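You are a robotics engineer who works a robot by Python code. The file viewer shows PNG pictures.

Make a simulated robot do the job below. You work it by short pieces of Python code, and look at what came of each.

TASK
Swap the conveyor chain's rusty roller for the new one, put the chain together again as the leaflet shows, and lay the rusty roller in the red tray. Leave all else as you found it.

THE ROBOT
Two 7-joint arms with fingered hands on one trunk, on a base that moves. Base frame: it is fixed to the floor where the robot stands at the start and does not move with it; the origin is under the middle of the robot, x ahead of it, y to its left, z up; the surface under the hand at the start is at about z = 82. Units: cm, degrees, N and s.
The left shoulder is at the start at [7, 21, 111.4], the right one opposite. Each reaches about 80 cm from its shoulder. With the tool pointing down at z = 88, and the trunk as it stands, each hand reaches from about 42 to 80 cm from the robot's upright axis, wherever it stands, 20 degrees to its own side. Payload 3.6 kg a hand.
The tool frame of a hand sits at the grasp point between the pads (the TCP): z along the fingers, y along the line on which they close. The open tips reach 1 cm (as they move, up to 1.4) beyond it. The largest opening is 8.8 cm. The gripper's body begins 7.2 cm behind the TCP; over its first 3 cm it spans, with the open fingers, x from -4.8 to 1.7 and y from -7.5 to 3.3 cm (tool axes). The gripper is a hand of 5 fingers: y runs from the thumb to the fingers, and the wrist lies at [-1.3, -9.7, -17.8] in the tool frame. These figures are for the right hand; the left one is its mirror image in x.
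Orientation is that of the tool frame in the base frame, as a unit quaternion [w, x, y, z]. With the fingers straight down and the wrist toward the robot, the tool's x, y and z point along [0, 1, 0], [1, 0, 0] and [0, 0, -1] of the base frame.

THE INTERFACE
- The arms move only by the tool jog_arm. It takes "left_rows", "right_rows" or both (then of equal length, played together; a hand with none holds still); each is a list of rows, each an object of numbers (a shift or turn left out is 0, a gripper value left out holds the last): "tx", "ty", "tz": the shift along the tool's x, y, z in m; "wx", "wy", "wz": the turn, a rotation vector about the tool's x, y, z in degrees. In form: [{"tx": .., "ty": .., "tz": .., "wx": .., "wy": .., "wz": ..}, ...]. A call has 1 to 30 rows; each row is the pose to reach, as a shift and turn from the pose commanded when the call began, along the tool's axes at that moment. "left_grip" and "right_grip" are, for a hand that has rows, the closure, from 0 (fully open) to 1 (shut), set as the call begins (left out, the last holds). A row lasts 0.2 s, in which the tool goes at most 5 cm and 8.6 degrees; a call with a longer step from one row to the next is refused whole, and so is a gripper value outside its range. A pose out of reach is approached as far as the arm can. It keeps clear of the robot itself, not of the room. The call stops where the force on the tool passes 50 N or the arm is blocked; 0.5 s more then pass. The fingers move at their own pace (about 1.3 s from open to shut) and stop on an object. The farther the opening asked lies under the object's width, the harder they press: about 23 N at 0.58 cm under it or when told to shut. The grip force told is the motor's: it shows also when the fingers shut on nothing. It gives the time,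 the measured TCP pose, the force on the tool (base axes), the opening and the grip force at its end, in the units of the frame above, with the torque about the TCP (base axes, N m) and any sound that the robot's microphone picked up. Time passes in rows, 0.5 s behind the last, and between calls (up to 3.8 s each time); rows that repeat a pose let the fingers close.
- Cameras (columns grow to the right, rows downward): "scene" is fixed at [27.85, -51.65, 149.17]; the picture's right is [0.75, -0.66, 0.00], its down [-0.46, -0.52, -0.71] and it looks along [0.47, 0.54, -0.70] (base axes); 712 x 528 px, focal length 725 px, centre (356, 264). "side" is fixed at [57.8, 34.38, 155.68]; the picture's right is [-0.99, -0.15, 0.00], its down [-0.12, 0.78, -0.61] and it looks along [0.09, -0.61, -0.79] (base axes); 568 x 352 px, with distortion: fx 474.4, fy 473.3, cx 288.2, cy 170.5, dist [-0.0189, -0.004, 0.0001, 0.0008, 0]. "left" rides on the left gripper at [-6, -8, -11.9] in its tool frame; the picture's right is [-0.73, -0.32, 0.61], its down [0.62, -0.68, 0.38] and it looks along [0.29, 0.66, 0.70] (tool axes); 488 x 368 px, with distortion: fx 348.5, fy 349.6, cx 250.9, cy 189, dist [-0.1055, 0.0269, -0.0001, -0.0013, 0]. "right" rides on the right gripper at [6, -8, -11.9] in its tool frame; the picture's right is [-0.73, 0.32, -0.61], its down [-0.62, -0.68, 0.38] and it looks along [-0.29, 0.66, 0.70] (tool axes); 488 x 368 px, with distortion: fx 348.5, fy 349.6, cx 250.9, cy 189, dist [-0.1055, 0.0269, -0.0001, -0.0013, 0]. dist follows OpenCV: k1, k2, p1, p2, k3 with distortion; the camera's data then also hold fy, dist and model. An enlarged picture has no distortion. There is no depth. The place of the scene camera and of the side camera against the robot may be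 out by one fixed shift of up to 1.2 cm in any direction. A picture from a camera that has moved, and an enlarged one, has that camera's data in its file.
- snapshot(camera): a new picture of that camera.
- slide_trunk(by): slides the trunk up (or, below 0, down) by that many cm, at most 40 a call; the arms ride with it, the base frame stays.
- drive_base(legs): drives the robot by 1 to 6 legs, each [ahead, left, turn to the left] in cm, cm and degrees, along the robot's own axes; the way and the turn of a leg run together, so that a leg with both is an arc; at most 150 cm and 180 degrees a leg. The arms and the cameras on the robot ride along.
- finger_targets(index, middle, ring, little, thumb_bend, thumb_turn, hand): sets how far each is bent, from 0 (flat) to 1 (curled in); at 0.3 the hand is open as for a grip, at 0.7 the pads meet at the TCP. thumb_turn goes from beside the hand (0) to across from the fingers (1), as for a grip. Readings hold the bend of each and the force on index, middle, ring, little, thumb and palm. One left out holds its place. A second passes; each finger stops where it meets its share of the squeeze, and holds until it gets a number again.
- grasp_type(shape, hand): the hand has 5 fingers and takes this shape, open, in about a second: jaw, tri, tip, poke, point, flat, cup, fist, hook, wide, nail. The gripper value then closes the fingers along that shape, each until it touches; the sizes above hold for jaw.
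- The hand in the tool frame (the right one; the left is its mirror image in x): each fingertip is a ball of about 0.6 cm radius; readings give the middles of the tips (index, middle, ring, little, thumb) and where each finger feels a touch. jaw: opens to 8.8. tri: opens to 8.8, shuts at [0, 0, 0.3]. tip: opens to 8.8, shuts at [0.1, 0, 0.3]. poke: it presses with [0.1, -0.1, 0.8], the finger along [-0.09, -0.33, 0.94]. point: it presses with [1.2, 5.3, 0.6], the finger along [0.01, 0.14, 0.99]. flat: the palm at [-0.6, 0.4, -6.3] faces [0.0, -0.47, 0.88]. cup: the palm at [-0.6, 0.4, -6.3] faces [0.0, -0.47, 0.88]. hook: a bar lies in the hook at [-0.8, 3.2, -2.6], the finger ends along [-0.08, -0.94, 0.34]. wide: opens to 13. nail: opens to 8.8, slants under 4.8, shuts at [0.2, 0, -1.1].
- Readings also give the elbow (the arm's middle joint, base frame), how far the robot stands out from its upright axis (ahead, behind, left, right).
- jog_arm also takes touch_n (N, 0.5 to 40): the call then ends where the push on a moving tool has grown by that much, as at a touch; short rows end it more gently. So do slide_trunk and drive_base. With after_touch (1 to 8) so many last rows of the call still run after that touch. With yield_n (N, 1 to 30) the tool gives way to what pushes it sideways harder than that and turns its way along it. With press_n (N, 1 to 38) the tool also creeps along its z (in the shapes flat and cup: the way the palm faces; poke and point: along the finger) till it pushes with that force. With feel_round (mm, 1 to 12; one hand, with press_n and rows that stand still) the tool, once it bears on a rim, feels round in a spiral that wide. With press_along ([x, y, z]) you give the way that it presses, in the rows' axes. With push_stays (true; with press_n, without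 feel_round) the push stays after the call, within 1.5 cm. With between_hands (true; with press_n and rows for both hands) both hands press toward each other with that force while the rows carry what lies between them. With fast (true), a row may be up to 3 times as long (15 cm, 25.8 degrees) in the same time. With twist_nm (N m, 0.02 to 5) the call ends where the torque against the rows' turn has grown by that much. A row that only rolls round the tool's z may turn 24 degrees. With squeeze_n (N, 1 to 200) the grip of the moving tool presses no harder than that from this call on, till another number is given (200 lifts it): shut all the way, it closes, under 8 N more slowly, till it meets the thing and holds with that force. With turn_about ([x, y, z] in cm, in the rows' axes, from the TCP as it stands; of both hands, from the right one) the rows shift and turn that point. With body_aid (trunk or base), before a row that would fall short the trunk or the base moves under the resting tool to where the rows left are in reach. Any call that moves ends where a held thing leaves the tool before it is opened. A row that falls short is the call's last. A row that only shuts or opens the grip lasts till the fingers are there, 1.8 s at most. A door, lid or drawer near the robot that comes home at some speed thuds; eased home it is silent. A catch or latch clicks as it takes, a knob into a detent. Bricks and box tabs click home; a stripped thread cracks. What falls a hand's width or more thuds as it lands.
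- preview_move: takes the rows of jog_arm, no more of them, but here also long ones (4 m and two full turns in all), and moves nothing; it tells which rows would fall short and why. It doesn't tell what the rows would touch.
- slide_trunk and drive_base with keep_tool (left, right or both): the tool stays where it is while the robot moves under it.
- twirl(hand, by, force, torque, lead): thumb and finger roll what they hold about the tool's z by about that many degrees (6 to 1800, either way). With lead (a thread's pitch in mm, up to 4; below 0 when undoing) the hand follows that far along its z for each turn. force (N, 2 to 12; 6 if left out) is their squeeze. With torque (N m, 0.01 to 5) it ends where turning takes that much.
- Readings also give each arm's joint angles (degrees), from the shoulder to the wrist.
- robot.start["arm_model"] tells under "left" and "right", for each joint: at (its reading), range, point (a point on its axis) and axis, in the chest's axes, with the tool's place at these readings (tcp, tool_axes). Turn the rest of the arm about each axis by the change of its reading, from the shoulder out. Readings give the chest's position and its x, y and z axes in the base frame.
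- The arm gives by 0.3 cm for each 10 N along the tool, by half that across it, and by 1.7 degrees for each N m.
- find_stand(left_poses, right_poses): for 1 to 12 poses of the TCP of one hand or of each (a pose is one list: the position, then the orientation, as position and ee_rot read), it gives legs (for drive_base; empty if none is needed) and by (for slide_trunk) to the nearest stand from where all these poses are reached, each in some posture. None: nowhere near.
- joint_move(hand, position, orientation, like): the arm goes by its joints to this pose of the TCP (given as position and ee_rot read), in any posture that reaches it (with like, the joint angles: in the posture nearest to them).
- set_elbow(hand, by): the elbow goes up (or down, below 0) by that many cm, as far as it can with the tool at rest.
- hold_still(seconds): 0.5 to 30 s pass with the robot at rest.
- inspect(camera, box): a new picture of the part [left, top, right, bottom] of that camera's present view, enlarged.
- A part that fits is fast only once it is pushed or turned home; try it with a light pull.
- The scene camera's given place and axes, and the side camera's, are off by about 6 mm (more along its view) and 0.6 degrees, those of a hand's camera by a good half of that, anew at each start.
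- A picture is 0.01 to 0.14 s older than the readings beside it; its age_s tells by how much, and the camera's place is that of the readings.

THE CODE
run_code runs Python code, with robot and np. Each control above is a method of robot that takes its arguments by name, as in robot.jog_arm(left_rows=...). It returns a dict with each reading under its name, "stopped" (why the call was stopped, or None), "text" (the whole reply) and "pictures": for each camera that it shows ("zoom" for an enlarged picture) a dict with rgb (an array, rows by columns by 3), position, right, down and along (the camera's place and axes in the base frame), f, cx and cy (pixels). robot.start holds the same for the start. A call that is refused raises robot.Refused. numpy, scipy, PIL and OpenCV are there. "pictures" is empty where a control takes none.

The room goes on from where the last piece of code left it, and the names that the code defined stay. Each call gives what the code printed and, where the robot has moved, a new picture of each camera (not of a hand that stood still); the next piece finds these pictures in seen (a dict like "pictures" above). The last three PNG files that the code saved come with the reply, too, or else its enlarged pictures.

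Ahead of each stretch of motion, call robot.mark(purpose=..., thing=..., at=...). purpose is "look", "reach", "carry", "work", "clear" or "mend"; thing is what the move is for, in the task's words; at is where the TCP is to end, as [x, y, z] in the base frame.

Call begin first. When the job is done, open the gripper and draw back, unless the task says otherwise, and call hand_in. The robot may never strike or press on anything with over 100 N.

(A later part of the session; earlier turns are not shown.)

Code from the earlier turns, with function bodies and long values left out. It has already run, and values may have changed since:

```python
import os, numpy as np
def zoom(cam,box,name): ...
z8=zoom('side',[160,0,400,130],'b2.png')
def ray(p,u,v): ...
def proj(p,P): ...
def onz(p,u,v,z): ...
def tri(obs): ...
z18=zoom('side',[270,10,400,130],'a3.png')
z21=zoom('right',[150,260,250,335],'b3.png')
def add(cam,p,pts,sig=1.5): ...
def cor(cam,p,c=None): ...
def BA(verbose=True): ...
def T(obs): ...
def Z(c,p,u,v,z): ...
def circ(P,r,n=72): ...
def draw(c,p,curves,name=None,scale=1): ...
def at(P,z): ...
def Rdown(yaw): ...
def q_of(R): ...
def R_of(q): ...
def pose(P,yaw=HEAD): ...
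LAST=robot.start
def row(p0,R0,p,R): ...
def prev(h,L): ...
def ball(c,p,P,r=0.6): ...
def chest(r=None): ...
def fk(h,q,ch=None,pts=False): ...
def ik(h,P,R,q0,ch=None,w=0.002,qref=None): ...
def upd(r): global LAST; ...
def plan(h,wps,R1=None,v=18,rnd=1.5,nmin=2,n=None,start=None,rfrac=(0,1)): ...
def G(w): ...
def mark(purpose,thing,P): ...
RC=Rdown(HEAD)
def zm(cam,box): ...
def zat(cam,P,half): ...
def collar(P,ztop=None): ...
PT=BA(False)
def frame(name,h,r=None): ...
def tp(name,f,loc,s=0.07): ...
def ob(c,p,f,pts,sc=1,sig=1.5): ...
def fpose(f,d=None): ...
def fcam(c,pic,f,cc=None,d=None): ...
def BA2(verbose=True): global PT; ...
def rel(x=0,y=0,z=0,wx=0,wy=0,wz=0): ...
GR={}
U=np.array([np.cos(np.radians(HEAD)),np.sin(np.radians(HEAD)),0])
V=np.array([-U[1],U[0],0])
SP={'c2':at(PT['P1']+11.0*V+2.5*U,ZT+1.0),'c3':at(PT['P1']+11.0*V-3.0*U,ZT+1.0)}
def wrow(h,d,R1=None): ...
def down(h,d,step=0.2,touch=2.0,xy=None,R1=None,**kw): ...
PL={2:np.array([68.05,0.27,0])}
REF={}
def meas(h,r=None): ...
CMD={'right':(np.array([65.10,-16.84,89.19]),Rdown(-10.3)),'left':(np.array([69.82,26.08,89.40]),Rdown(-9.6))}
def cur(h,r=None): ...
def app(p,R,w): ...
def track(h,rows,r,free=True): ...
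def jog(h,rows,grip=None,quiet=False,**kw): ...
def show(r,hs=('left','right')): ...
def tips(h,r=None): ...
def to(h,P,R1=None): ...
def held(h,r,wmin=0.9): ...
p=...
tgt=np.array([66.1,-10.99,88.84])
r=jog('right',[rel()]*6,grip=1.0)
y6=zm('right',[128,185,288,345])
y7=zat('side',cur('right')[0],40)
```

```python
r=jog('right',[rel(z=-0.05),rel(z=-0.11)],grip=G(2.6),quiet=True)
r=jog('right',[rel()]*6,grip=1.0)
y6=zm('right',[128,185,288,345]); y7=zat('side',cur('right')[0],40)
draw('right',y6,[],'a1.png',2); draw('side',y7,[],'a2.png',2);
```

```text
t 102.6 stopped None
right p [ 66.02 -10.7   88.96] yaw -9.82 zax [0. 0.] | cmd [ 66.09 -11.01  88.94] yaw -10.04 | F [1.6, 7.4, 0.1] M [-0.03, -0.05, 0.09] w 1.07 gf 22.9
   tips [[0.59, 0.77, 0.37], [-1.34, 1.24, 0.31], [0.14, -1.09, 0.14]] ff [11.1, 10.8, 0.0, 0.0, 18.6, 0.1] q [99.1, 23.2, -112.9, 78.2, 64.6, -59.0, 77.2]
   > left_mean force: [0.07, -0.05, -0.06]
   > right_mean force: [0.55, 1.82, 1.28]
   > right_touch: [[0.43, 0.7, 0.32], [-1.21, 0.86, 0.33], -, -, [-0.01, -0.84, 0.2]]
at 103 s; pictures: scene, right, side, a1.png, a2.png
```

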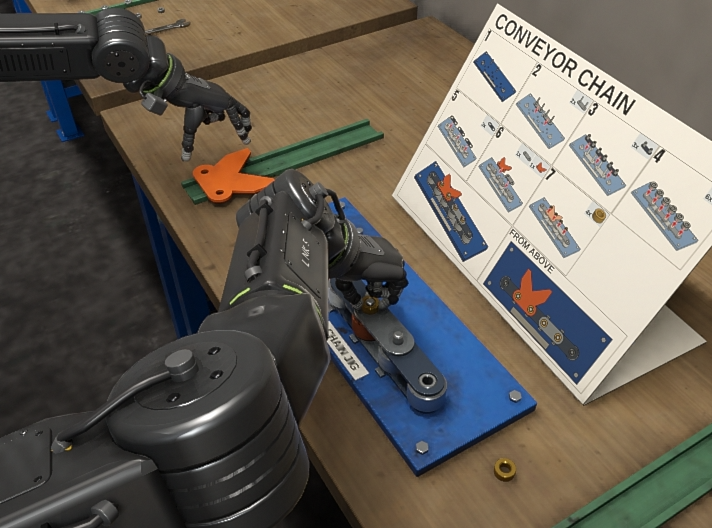

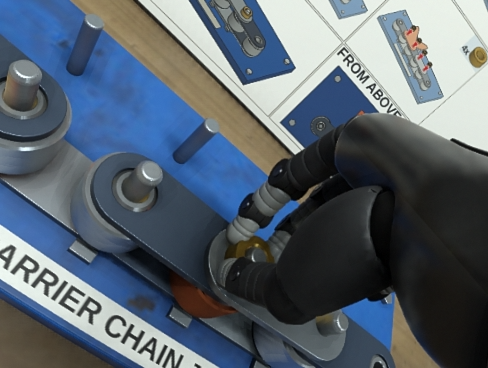

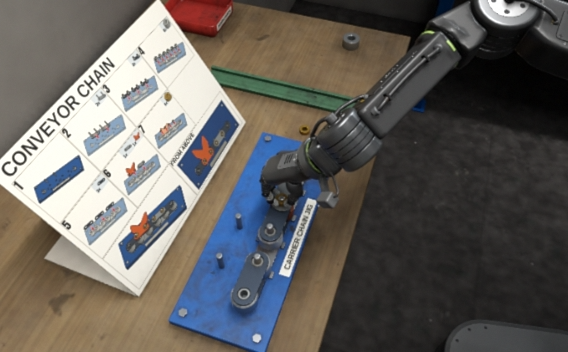

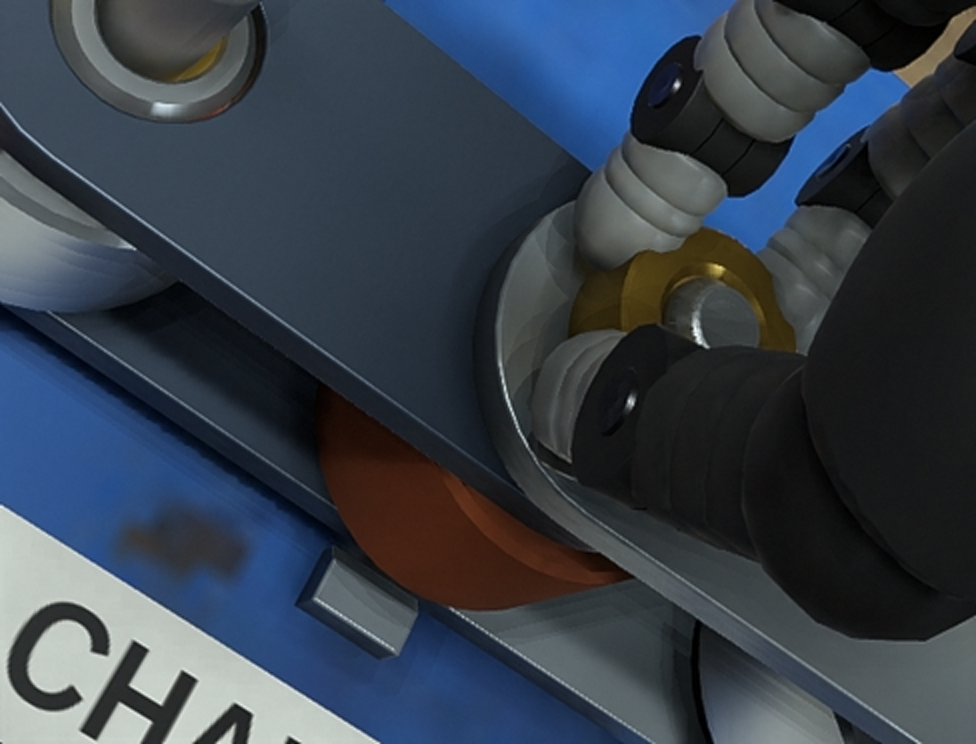

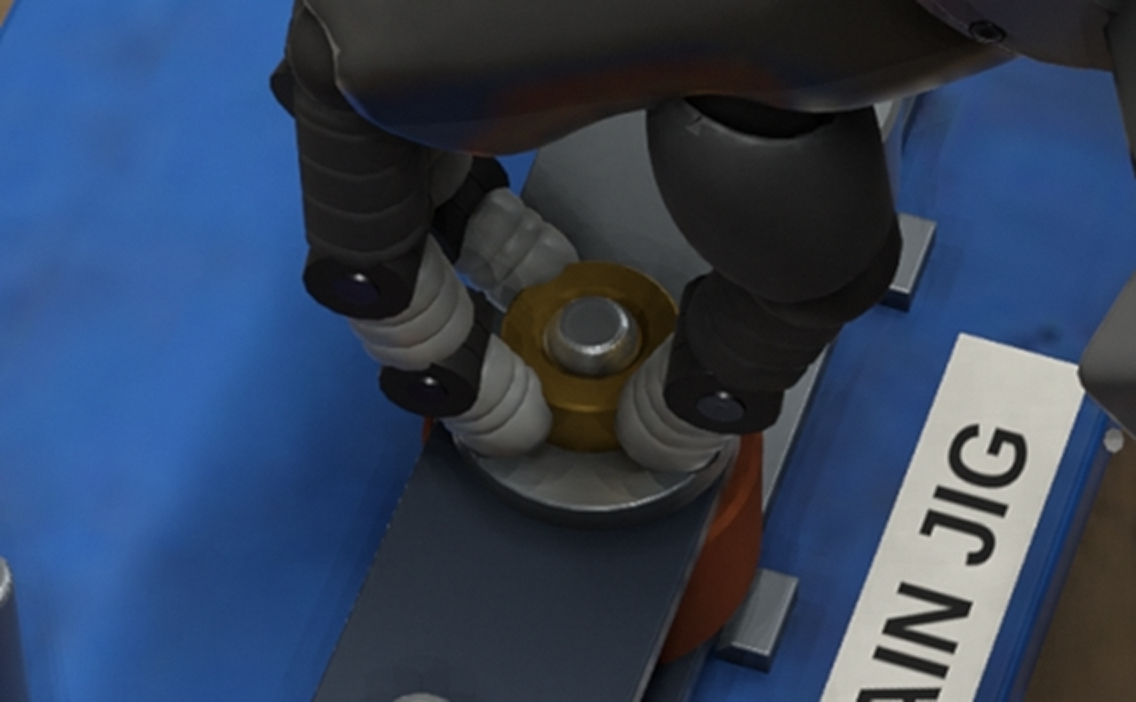

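```python
CMD['right']=(np.array([66.1,-10.99,88.94]),CMD['right'][1])
r=jog('right',[rel(),rel(),rel(x=-0.1,y=0.02)],grip=G(2.7))
r=jog('right',[rel()],grip=1.0)
F=np.array(r['right_contact_force']); tc=r['right_touch']
if held('right',r) and np.linalg.norm(F[:2])<3.5:
    GR['c4_pick']=cur('right')
    mark('work','left collar of the grey plate',cur('right')[0]+[0,0,1.7])
    r=jog('right',[wrow('right',[0,0,z]) for z in (0.4,0.85,1.3,1.7)],touch_n=18)
    if held('right',r) and 'pop' in r['text']:
        tgt=at(SP['c4'],82.95); mark('carry','left collar of the grey plate',tgt)
        p,R=cur('right')
        r=jog('right',plan('right',[at(p,92.5),at(PL[6]-3.5*V-2*U,91.5),tgt+[0,0.5,5],tgt+[0,0,0.7]],RC,v=20,rnd=1.2),squeeze_n=9)
y6=zm('right',[128,185,288,345]); y7=zat('side',cur('right')[0],40)
draw('right',y6,[],'a1.png',2); draw('side',y7,[],'a2.png',2);
```

```text
t 106.0 stopped None
right p [ 65.96 -11.15  88.87] yaw -9.82 zax [0. 0.] | cmd [ 66.08 -11.1   88.93] yaw -10.00 | F [-0.1, 0.2, 0.0] M [0.01, -0.01, 0.0] w 3.07 gf 0.0
   tips [[0.72, 1.99, 0.23], [-0.75, 1.99, 0.34], [0.03, -2.04, 0.17]] ff [0.0, 0.0, 0.0, 0.0, 0.0, 0.0] q [99.0, 23.6, -112.9, 78.3, 64.5, -59.0, 76.9]
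t 107.3 stopped None
right p [ 65.94 -11.12  89.02] yaw -9.82 zax [ 0.16 -0.01] | cmd [ 66.06 -11.1   88.94] yaw -9.98 | F [-1.7, 1.6, 0.3] M [0.01, -0.15, -0.02] w 1.65 gf 20.9
   tips [[0.68, 1.57, 0.41], [-0.79, 1.26, 0.14], [0.12, -1.21, 0.22]] ff [12.1, 7.3, 0.1, 0.1, 19.3, 0.0] q [99.0, 23.6, -112.9, 78.4, 64.4, -59.0, 77.1]
   > left_mean force: [0.01, 0.03, -0.04]
   > right_mean force: [0.22, 0.21, 0.88]
   > right_touch: [[0.45, 1.82, 0.99], [-0.68, 0.98, 0.21], -, -, [0.11, -0.83, 0.16]]
t 108.8 stopped None
right p [ 66.11 -11.13  90.52] yaw -9.82 zax [0. 0.] | cmd [ 66.07 -11.11  90.62] yaw -9.95 | F [-0.2, 0.9, 0.4] M [0.0, -0.02, 0.01] w 1.23 gf 21.0
   tips [[0.69, 0.58, 0.14], [-0.95, 1.67, 0.39], [-0.45, -0.87, 0.08]] ff [8.2, 13.7, 0.1, 0.0, 16.5, 0.0] q [100.3, 24.0, -111.8, 78.5, 65.9, -60.3, 75.4]
   > right_touch: [[0.3, 0.59, 0.16], [-0.94, 1.4, 0.36], -, -, [-0.51, -0.46, 0.08]]
   > heard: pop
t 112.3 stopped None
right p [ 59.52 -32.27  83.57] yaw -9.82 zax [0. 0.] | cmd [ 59.3  -32.21  83.64] yaw -10.00 | F [1.0, 0.5, 0.7] M [0.03, 0.02, 0.0] w 1.48 gf 6.8
   tips [[0.66, 1.04, 0.29], [-0.7, 1.63, 0.31], [0.05, -1.16, 0.18]] ff [3.4, 5.8, 0.1, 0.0, 4.5, 0.0] q [99.1, 56.8, -120.1, 94.9, 56.3, -45.7, 67.1]
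   > right_touch: [[0.43, 0.91, 0.26], [-0.6, 1.34, 0.33], -, -, [-0.21, -0.66, 0.2]]
at 112 s; pictures: scene, right, side, a1.png, a2.png
```

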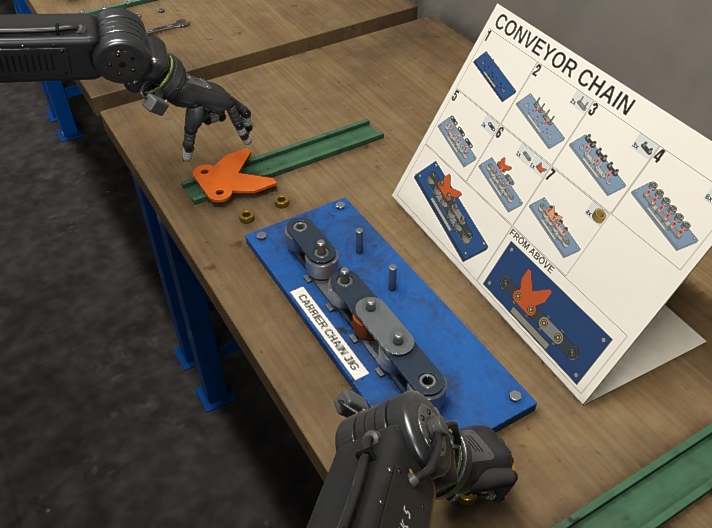

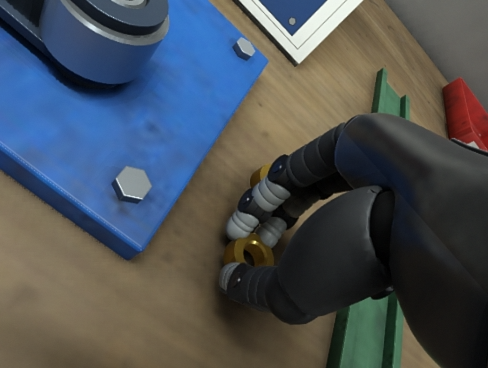

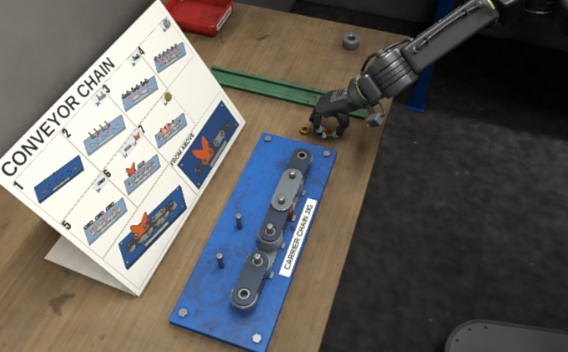

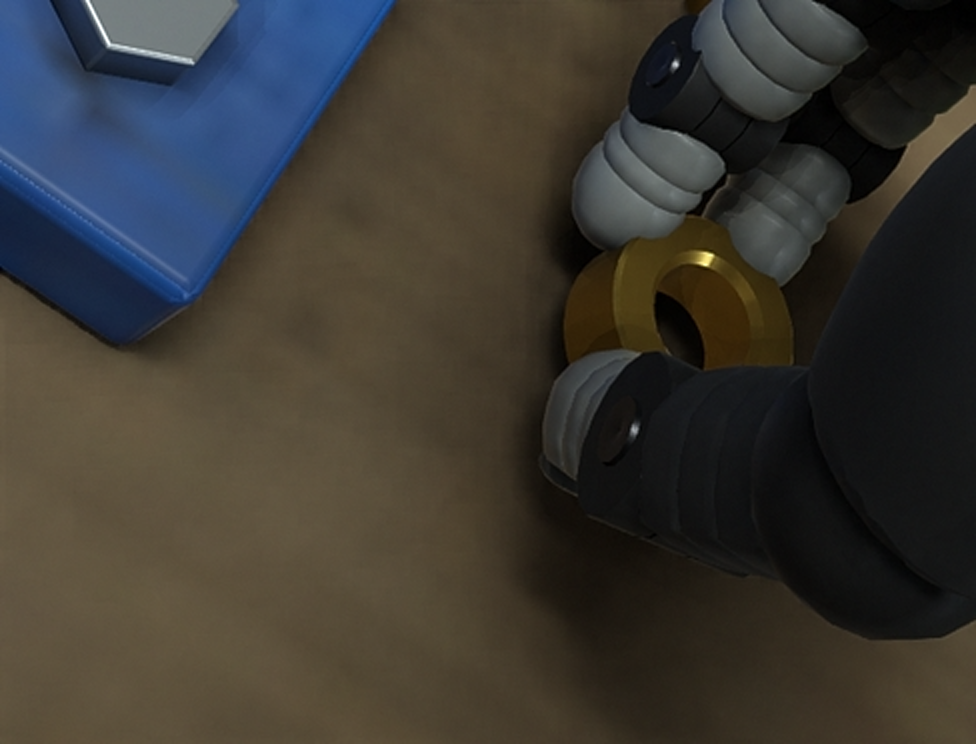

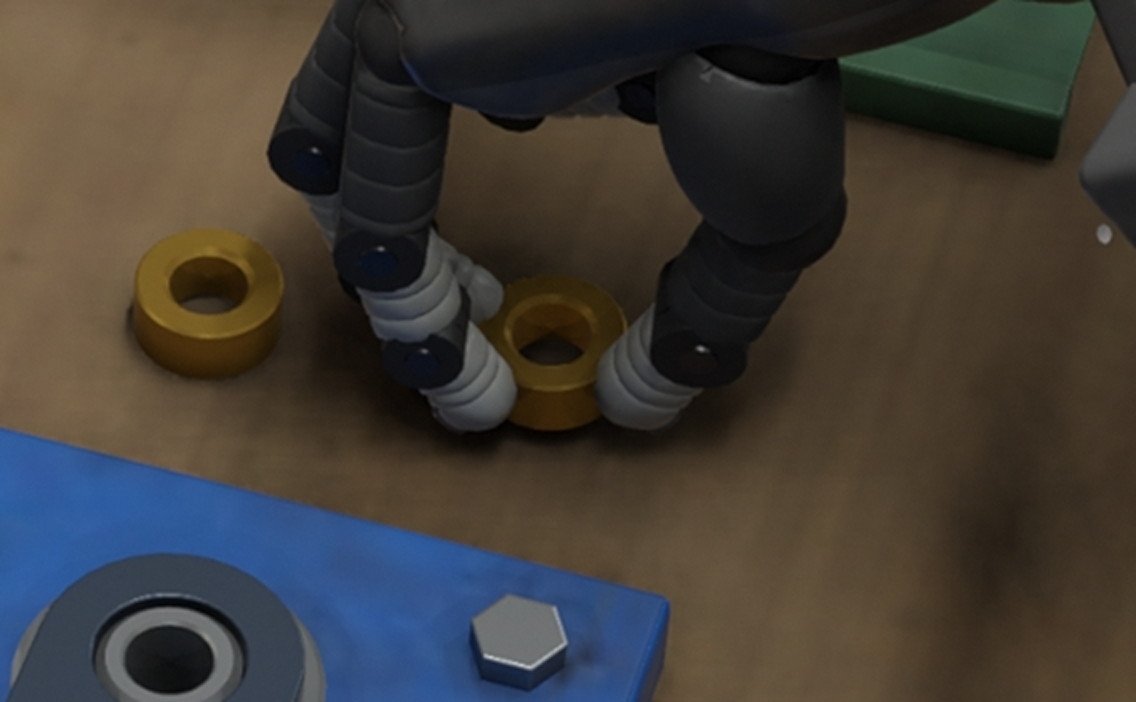

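```python
r=down('right',1.0,0.2)
GR['c4_set']=cur('right'); p,R=cur('right')
mark('clear','left collar of the grey plate',p+[0,0,3])
r=jog('right',[rel(),rel(z=-0.05),rel(z=-0.6),rel(z=-2.0)],grip=G(3.2),quiet=True,squeeze_n=200)
M45=(PL[4]+PL[5])/2; tgt=at(M45,87.92)
mark('reach','grey outer plate',tgt)
r=jog('right',plan('right',[p+[0,0,5],at(p+3.5*V+1*U,91.3),at(PL[6]+2*V,92.8),tgt+[0,0,4.2],tgt+[0,0,2],tgt],RC,v=17,rnd=0.9),grip=G(5.0))
y6=zm('right',[60,110,340,345]); y7=zat('side',cur('right')[0],45); y8=zat('scene',cur('right')[0],60)
draw('right',y6,[PT['P4']],'a1.png',2); draw('side',y7,[],'a2.png',2); draw('scene',y8,[],'a3.png',1);
```

```text
t 113.9 stopped stopped in row 5 (right hand): the force on the tool changed by as much as was asked; the commanded pose now lies on the row's line, as far along as the tool got
right p [ 59.25 -32.21  83.  ] yaw -9.82 zax [0. 0.] | cmd [ 59.3  -32.21  83.  ] yaw -10.00 | F [0.7, -0.6, 0.8] M [-0.04, -0.03, -0.01] w 1.47 gf 6.9
   tips [[0.75, 0.93, 0.33], [-0.7, 1.7, 0.19], [0.05, -1.16, 0.18]] ff [3.8, 6.3, 0.1, 0.0, 4.8, 0.0] q [98.3, 57.0, -119.9, 95.1, 55.3, -45.5, 67.8]
   > right_touch: [[0.42, 0.9, 0.26], [-0.63, 1.19, 0.2], -, -, [-0.1, -0.71, 0.17]]
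t 119.1 stopped None
right p [ 65.49 -13.95  88.04] yaw -10.14 zax [-0.07  0.09] | cmd [ 65.54 -13.9   87.94] yaw -10.05 | F [0.5, 0.1, 0.7] M [-0.03, -0.01, 0.01] w 4.89 gf 0.1
   tips [[0.74, 3.11, 0.31], [-0.72, 3.02, 0.25], [-0.01, -3.25, 0.19]] ff [0.0, 0.0, 0.1, 0.0, 0.0, 0.1] q [99.4, 27.6, -114.1, 81.1, 63.7, -57.9, 76.8]
at 119 s; pictures: scene, right, side, a1.png, a2.png, a3.png
```

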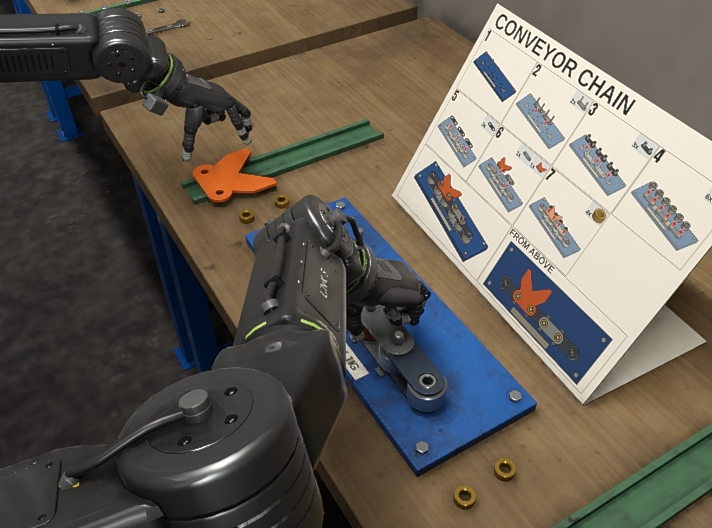

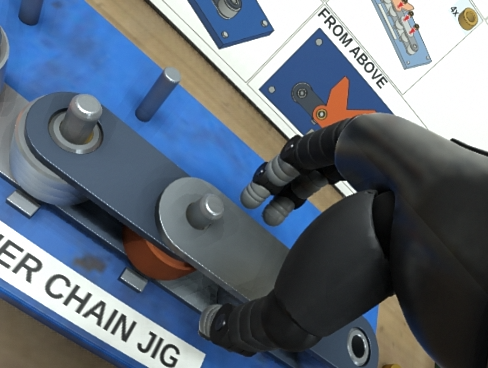

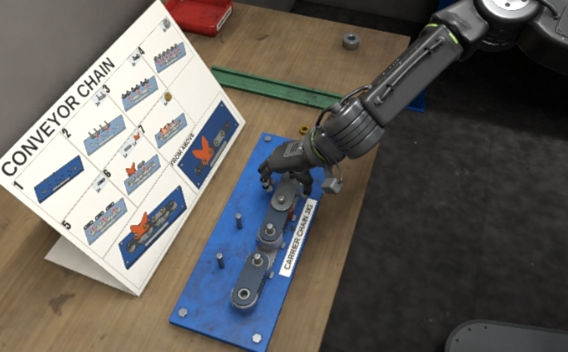

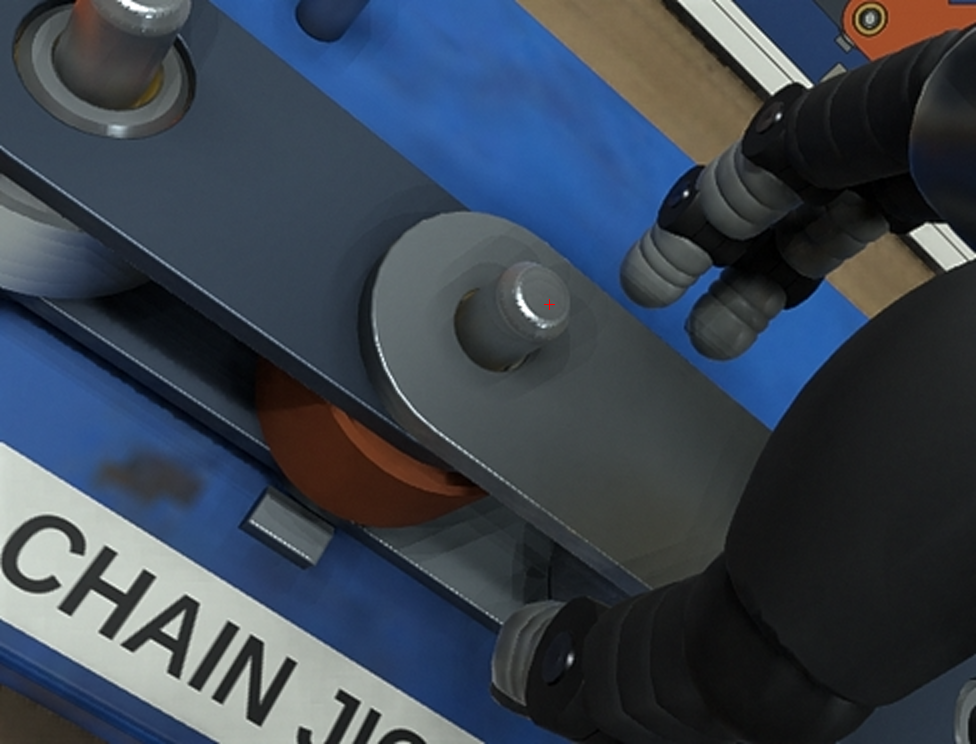

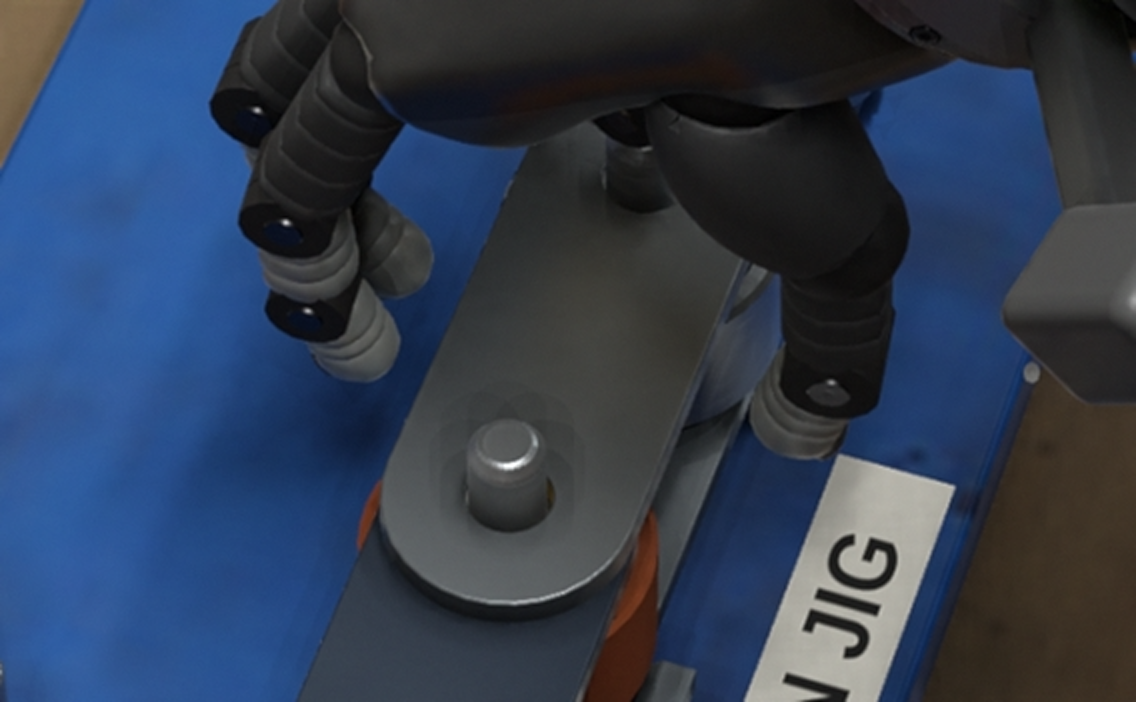

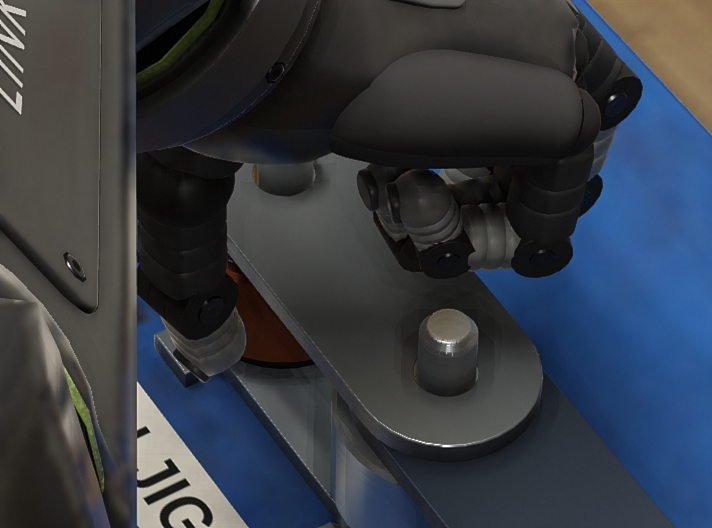

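```python
r=jog('right',[rel(z=0.03)]*2,grip=1.0,squeeze_n=10)
GR['g_pick']=cur('right'); y6=zm('right',[60,110,340,345]); REF['g_pick']=(y6,LAST); draw('right',y6,[],'a1.png',2)
if held('right',r,2.8):
    mark('carry','grey outer plate',[58.5,-42.2,83.3])
    r=jog('right',[wrow('right',[0,0,z]) for z in (0.2,0.55,1.0,1.5,2.0,2.5,2.9)],touch_n=6)
y6=zm('right',[60,110,340,345]); y7=zat('side',cur('right')[0],45)
draw('right',y6,[],'a2.png',2); draw('side',y7,[],'a3.png',2);
for zr in (83.0,83.15):
    print(zr,(Z('right',z21,116,137,zr)+Z('right',z21,272,284,zr))/2,(Z('side',z18,369,313,zr)+Z('side',z18,385,267,zr))/2,Z('side',z8,123,177,zr),Z('side',z18,385,267,zr))
```

```text
t 120.7 stopped None
right p [ 65.52 -13.97  87.91] yaw -10.14 zax [-0.07  0.09] | cmd [ 65.54 -13.91  87.91] yaw -10.06 | F [1.7, -0.5, 0.6] M [0.03, -0.05, 0.01] w 3.2 gf 10.6
   tips [[0.7, 2.22, 0.3], [-0.7, 2.25, 0.31], [-0.01, -2.22, 0.19]] ff [4.4, 4.6, 0.1, 0.0, 8.2, 0.0] q [99.2, 27.7, -114.1, 81.1, 63.5, -57.8, 76.9]
   > right_touch: [[0.69, 1.77, 0.25], [-0.63, 1.88, 0.28], -, -, [0.02, -1.74, 0.22]]
t 122.6 stopped None
right p [ 65.49 -13.95  90.83] yaw -10.14 zax [-0.07  0.09] | cmd [ 65.53 -13.91  90.81] yaw -10.07 | F [0.5, -0.7, -2.2] M [0.01, -0.04, 0.0] w 3.19 gf 10.0
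   tips [[0.79, 2.24, 0.33], [-0.7, 2.25, 0.31], [-0.01, -2.22, 0.19]] ff [4.9, 4.1, 0.0, 0.0, 9.0, 0.1] q [101.7, 28.4, -112.2, 81.8, 66.0, -60.4, 74.5]
   > right_touch: [[0.82, 1.79, 0.36], [-0.75, 1.75, 0.3], -, -, [0.05, -1.8, 0.14]]
83.0 [ 52.16 -41.25  83.  ] [ 52.09 -41.31  83.  ] [ 88.97 -50.4   83.  ] [ 51.61 -43.82  83.  ]
83.15 [ 52.1  -41.19  83.15] [ 52.1  -41.16  83.15] [ 88.9  -50.23  83.15] [ 51.63 -43.66  83.15]
at 123 s; pictures: scene, right, side, a1.png, a2.png, a3.png
```

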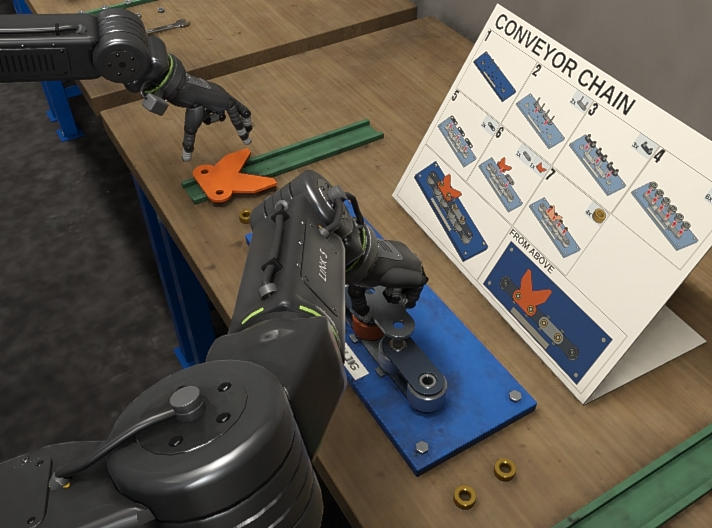

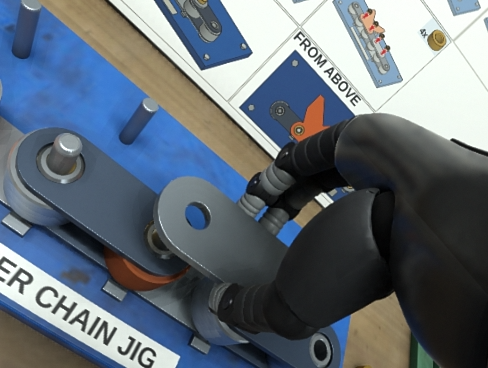

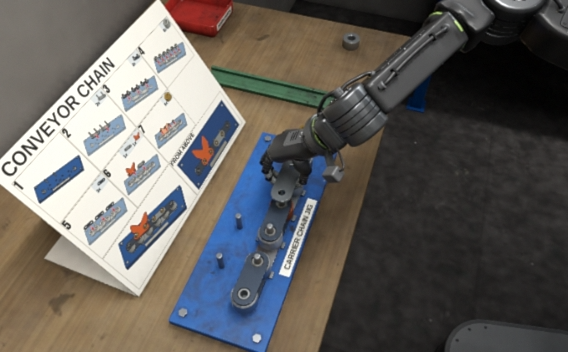

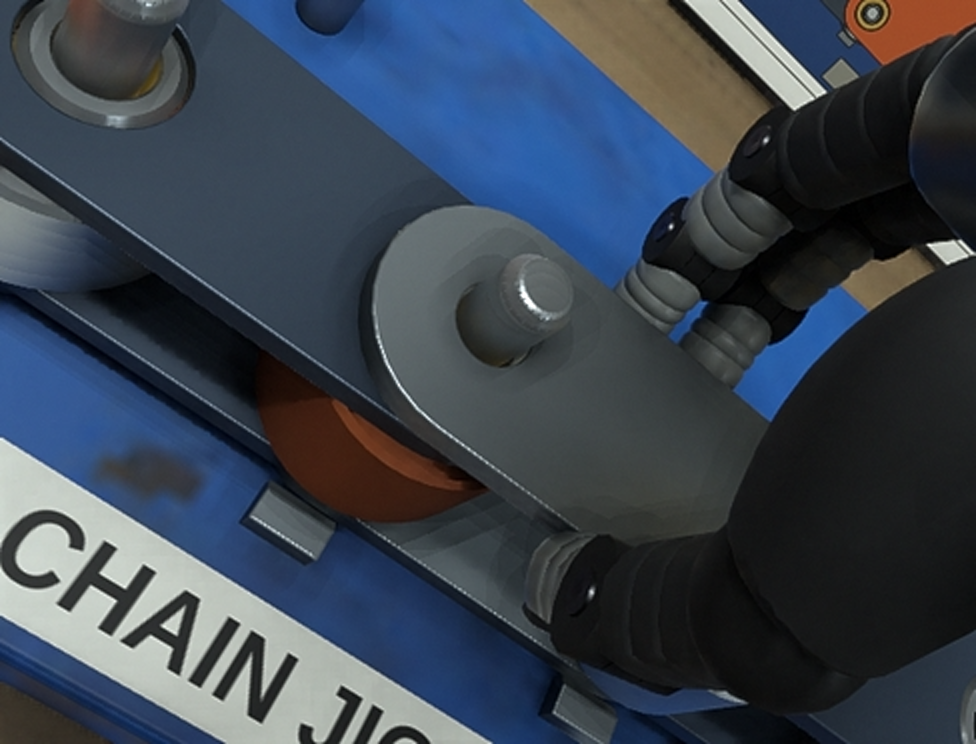

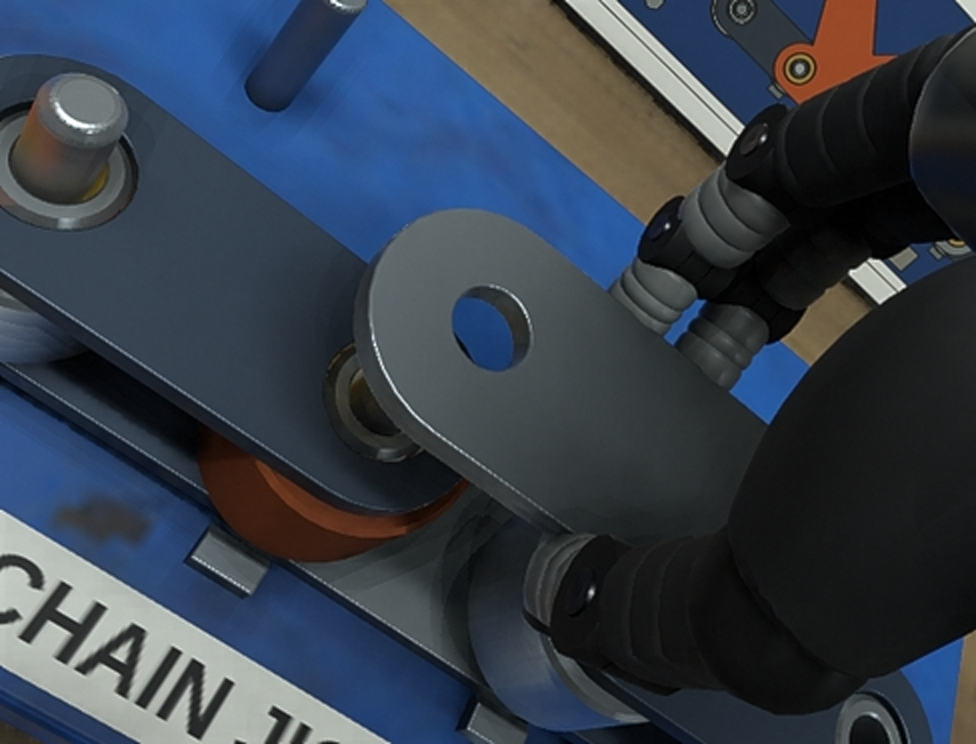

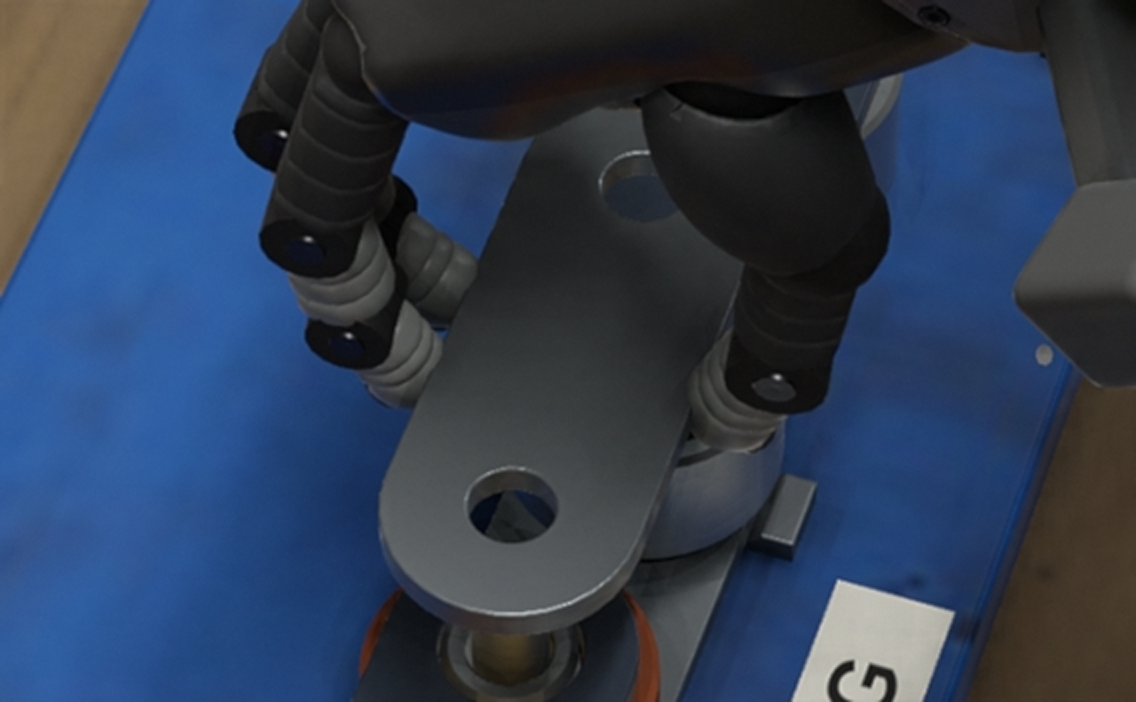

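```python
def jog2(lrows,rrows,lgrip=None,rgrip=None,**kw):
    a=dict(left_rows=lrows,right_rows=rrows)
    if lgrip is not None: a['left_grip']=lgrip
    if rgrip is not None: a['right_grip']=rgrip
    r=upd(robot.jog_arm(**a,**kw)); track('left',lrows,r); track('right',rrows,r); show(r); return r
M34=(PL[3]+PL[4])/2
tg=at(np.array([52.15,-41.22,0])+8*U,83.3)
p,R=cur('right'); pl,Rl=cur('left')
n=17
rr=plan('right',[at(p,92.0),at(p-11*V-2*U,91.5),tg+[0,1.5,5.5],tg+[0,0,1.0]],RC,rnd=1.2,n=n)
ll=plan('left',[at(pl-3*V,92.5),at(PL[2],93.5),at(M34,93.3),at(M34,90.6)],RC,rnd=1.2,n=n)
mark('carry','grey outer plate',tg)
r=jog2(ll,rr,lgrip=G(5.0))
y6=zm('right',[60,60,440,345]); y7=zat('side',cur('right')[0],45); y8=zm('left',[170,100,460,368])
draw('right',y6,[],'a1.png',2); draw('side',y7,[],'a2.png',2); draw('left',y8,[PT['P3'],PT['P4']]+[ball('left',y8,at(t,87.25)) for t in tips('left')[[0,1,4]]],'a3.png',2);
```

```text
t 127.3 stopped None
left p [66.61 -8.06 90.48] yaw -10.14 zax [0.18 0.15] | cmd [66.56 -8.2  90.58] yaw -10.05 | F [0.1, -0.2, -0.8] M [0.01, 0.04, -0.01] w 4.9 gf 0.1
   tips [[-0.73, 3.08, 0.34], [0.74, 3.12, 0.27], [-0.02, -3.2, 0.22]] ff [0.0, 0.0, 0.0, 0.0, 0.1, 0.1] q [90.7, -2.1, -96.5, 52.6, 65.1, -60.2, 53.5]
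right p [ 60.1  -42.72  84.28] yaw -10.14 zax [0.25 0.06] | cmd [ 60.04 -42.63  84.3 ] yaw -10.05 | F [0.1, -0.2, -0.2] M [0.0, -0.03, -0.02] w 3.0 gf 10.1
   tips [[0.67, 2.22, 0.29], [-0.81, 2.26, 0.46], [0.09, -2.14, 0.26]] ff [4.6, 4.1, 0.1, 0.1, 8.7, 0.1] q [101.8, 63.6, -122.2, 84.0, 70.8, -38.3, 44.4]
   > right_touch: [[0.77, 1.9, 0.32], [-0.86, 1.84, 0.43], -, -, [0.08, -1.67, 0.25]]
at 127 s; pictures: scene, right, left, side, a1.png, a2.png, a3.png
```

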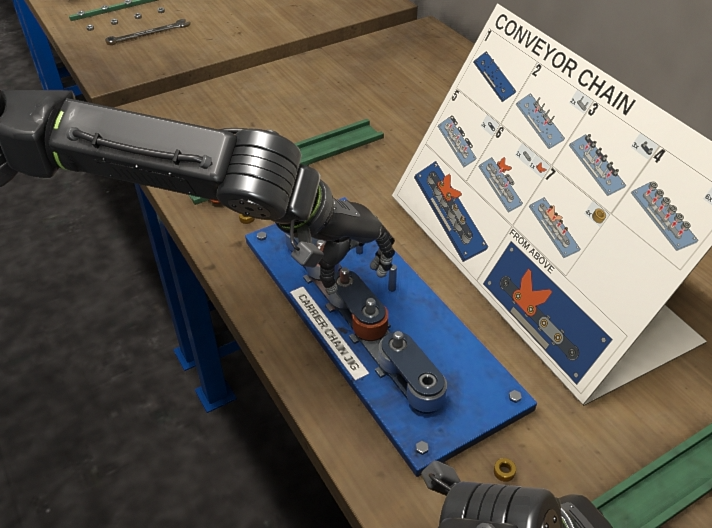

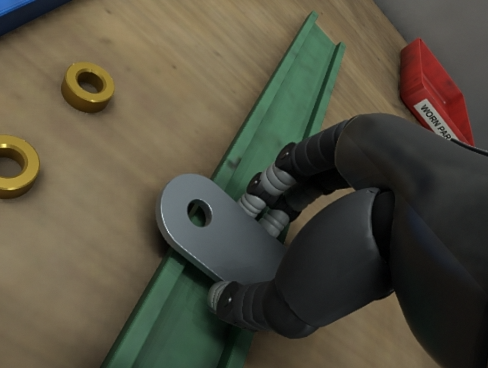

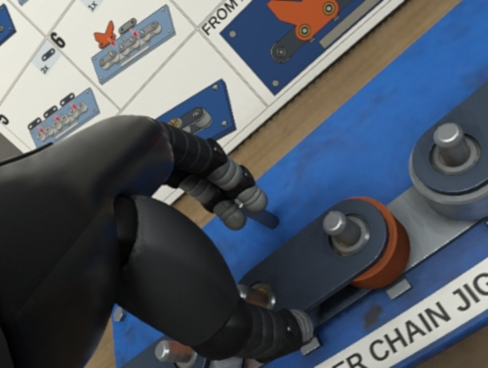

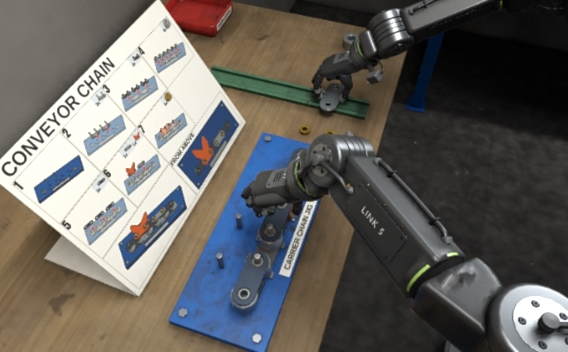

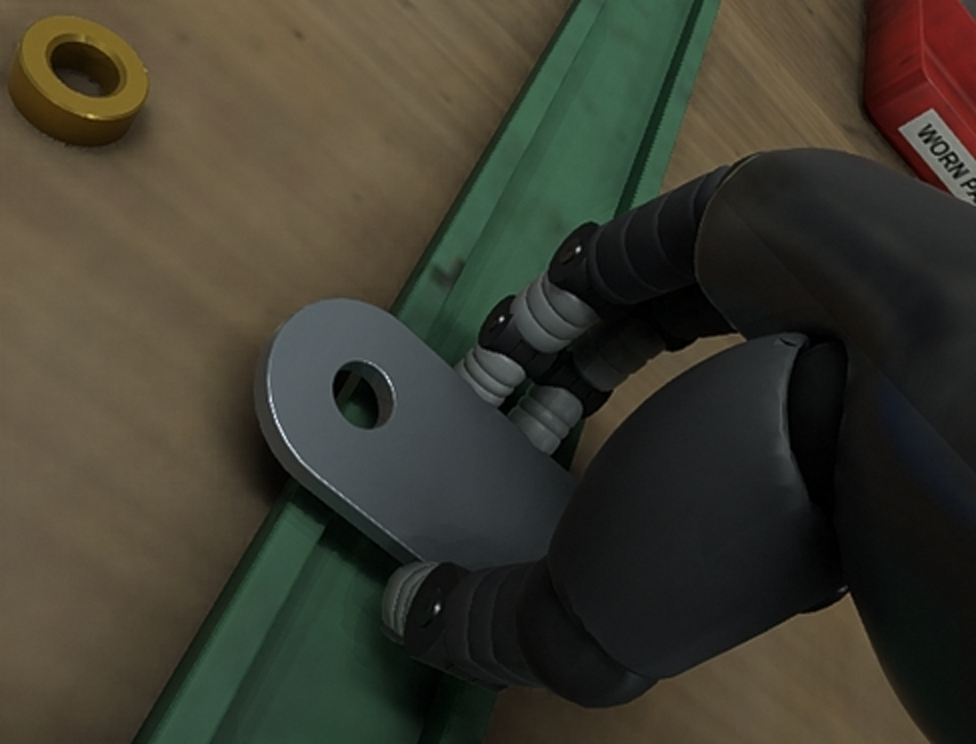

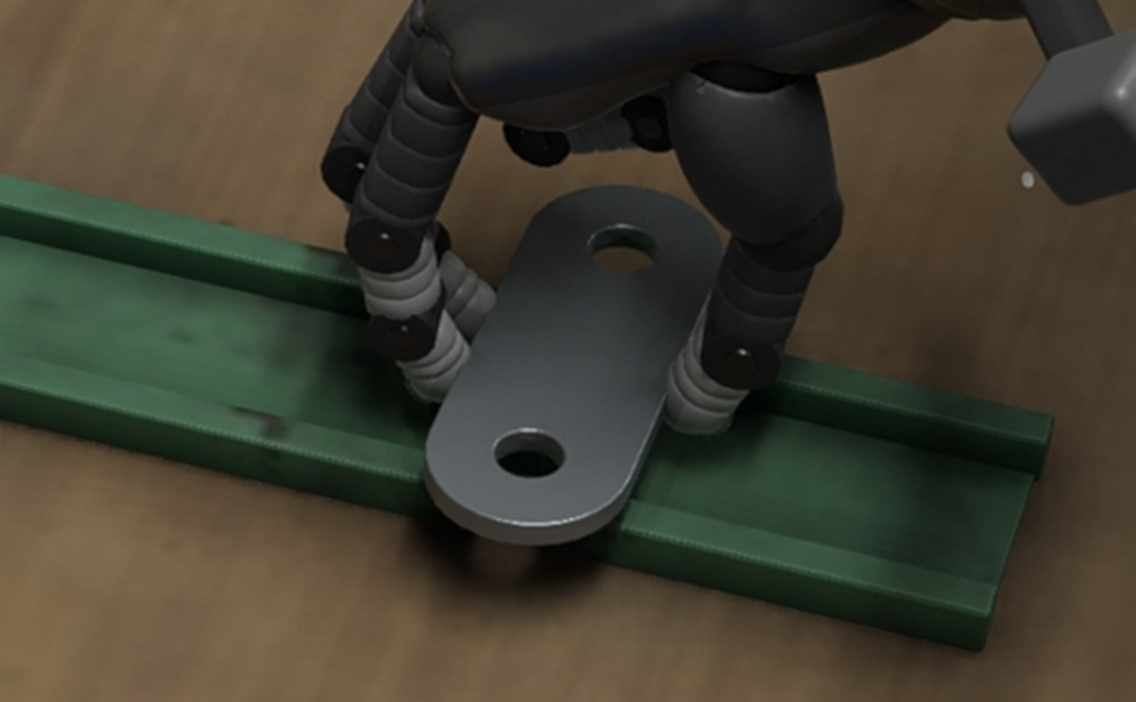

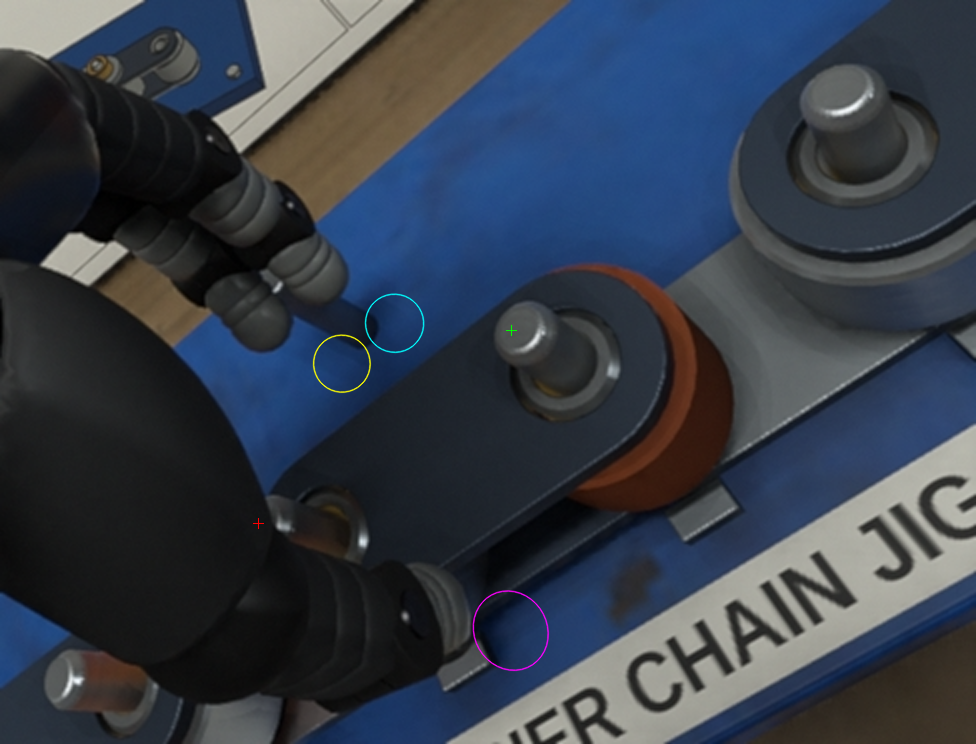

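```python
print('post',Z('scene',seen['scene'],392.5,267.5,87.7)-M34, 'c5',Z('right',y6,84/2,69/2,83.05))
REF['tray1']=(zm('right',[368,10,488,160]),LAST)
r=down('right',1.4,0.2,touch=2.0)
GR['g_set']=cur('right'); y6=zm('right',[60,110,340,345]); REF['g_set']=(y6,LAST)
p,R=cur('right')
mark('clear','grey outer plate',p+[0,0,6])
r=jog('right',[rel(),rel(z=-0.03)],grip=G(5.2),squeeze_n=200,quiet=True)
tgt=at(M34,87.45)
mark('reach','middle inner plate',tgt)
n=6
r=jog2(plan('left',[tgt],RC,n=n),plan('right',[p+[0,0,4],p+[0.5,1.0,7]],RC,n=n))
y8=zm('left',[170,100,460,368]); y7=zat('scene',at(M34,88.5),60)
draw('right',y6,[],'a1.png',2); draw('scene',y7,[],'a2.png',1.5); draw('left',y8,[],'a3.png',2);
```

```text
post [ 6.23  0.48 87.7 ] c5 [ 64.79 -33.45  83.05]
t 129.2 stopped stopped in row 7 (right hand): the force on the tool changed by as much as was asked; the commanded pose now lies on the row's line, as far along as the tool got
right p [ 59.99 -42.81  83.49] yaw -10.14 zax [0.25 0.06] | cmd [ 60.04 -42.63  83.49] yaw -10.05 | F [-0.2, 0.6, 0.4] M [0.0, 0.03, -0.01] w 2.99 gf 9.8
   tips [[0.67, 2.22, 0.29], [-0.81, 2.26, 0.46], [0.05, -2.14, 0.24]] ff [4.3, 4.5, 0.0, 0.0, 9.0, 0.0] q [100.5, 63.3, -122.1, 83.3, 70.3, -37.2, 44.8]
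   > right_touch: [[0.74, 1.76, 0.35], [-0.76, 1.75, 0.47], -, -, [-0.05, -1.77, 0.27]]
t 132.6 stopped None
left p [66.65 -8.05 87.53] yaw -10.14 zax [0.18 0.15] | cmd [66.56 -8.2  87.46] yaw -10.05 | F [-0.5, 0.3, -0.6] M [-0.03, 0.0, 0.02] w 4.9 gf 0.1
   tips [[-0.73, 3.08, 0.34], [0.74, 3.12, 0.27], [-0.02, -3.2, 0.22]] ff [0.0, 0.0, 0.0, 0.1, 0.1, 0.1] q [87.2, -2.6, -95.6, 51.3, 61.7, -58.8, 53.8]
right p [ 60.5  -41.52  90.55] yaw -10.14 zax [0.25 0.06] | cmd [ 60.53 -41.61  90.5 ] yaw -10.05 | F [-0.6, -0.6, -0.2] M [-0.03, -0.03, 0.03] w 5.32 gf 0.2
   tips [[0.82, 3.24, 0.43], [-0.71, 3.27, 0.39], [-0.02, -3.33, 0.3]] ff [0.0, 0.1, 0.0, 0.0, 0.1, 0.1] q [109.4, 64.0, -120.0, 86.1, 75.6, -47.1, 40.5]
at 133 s; pictures: scene, right, left, side, a1.png, a2.png, a3.png
```

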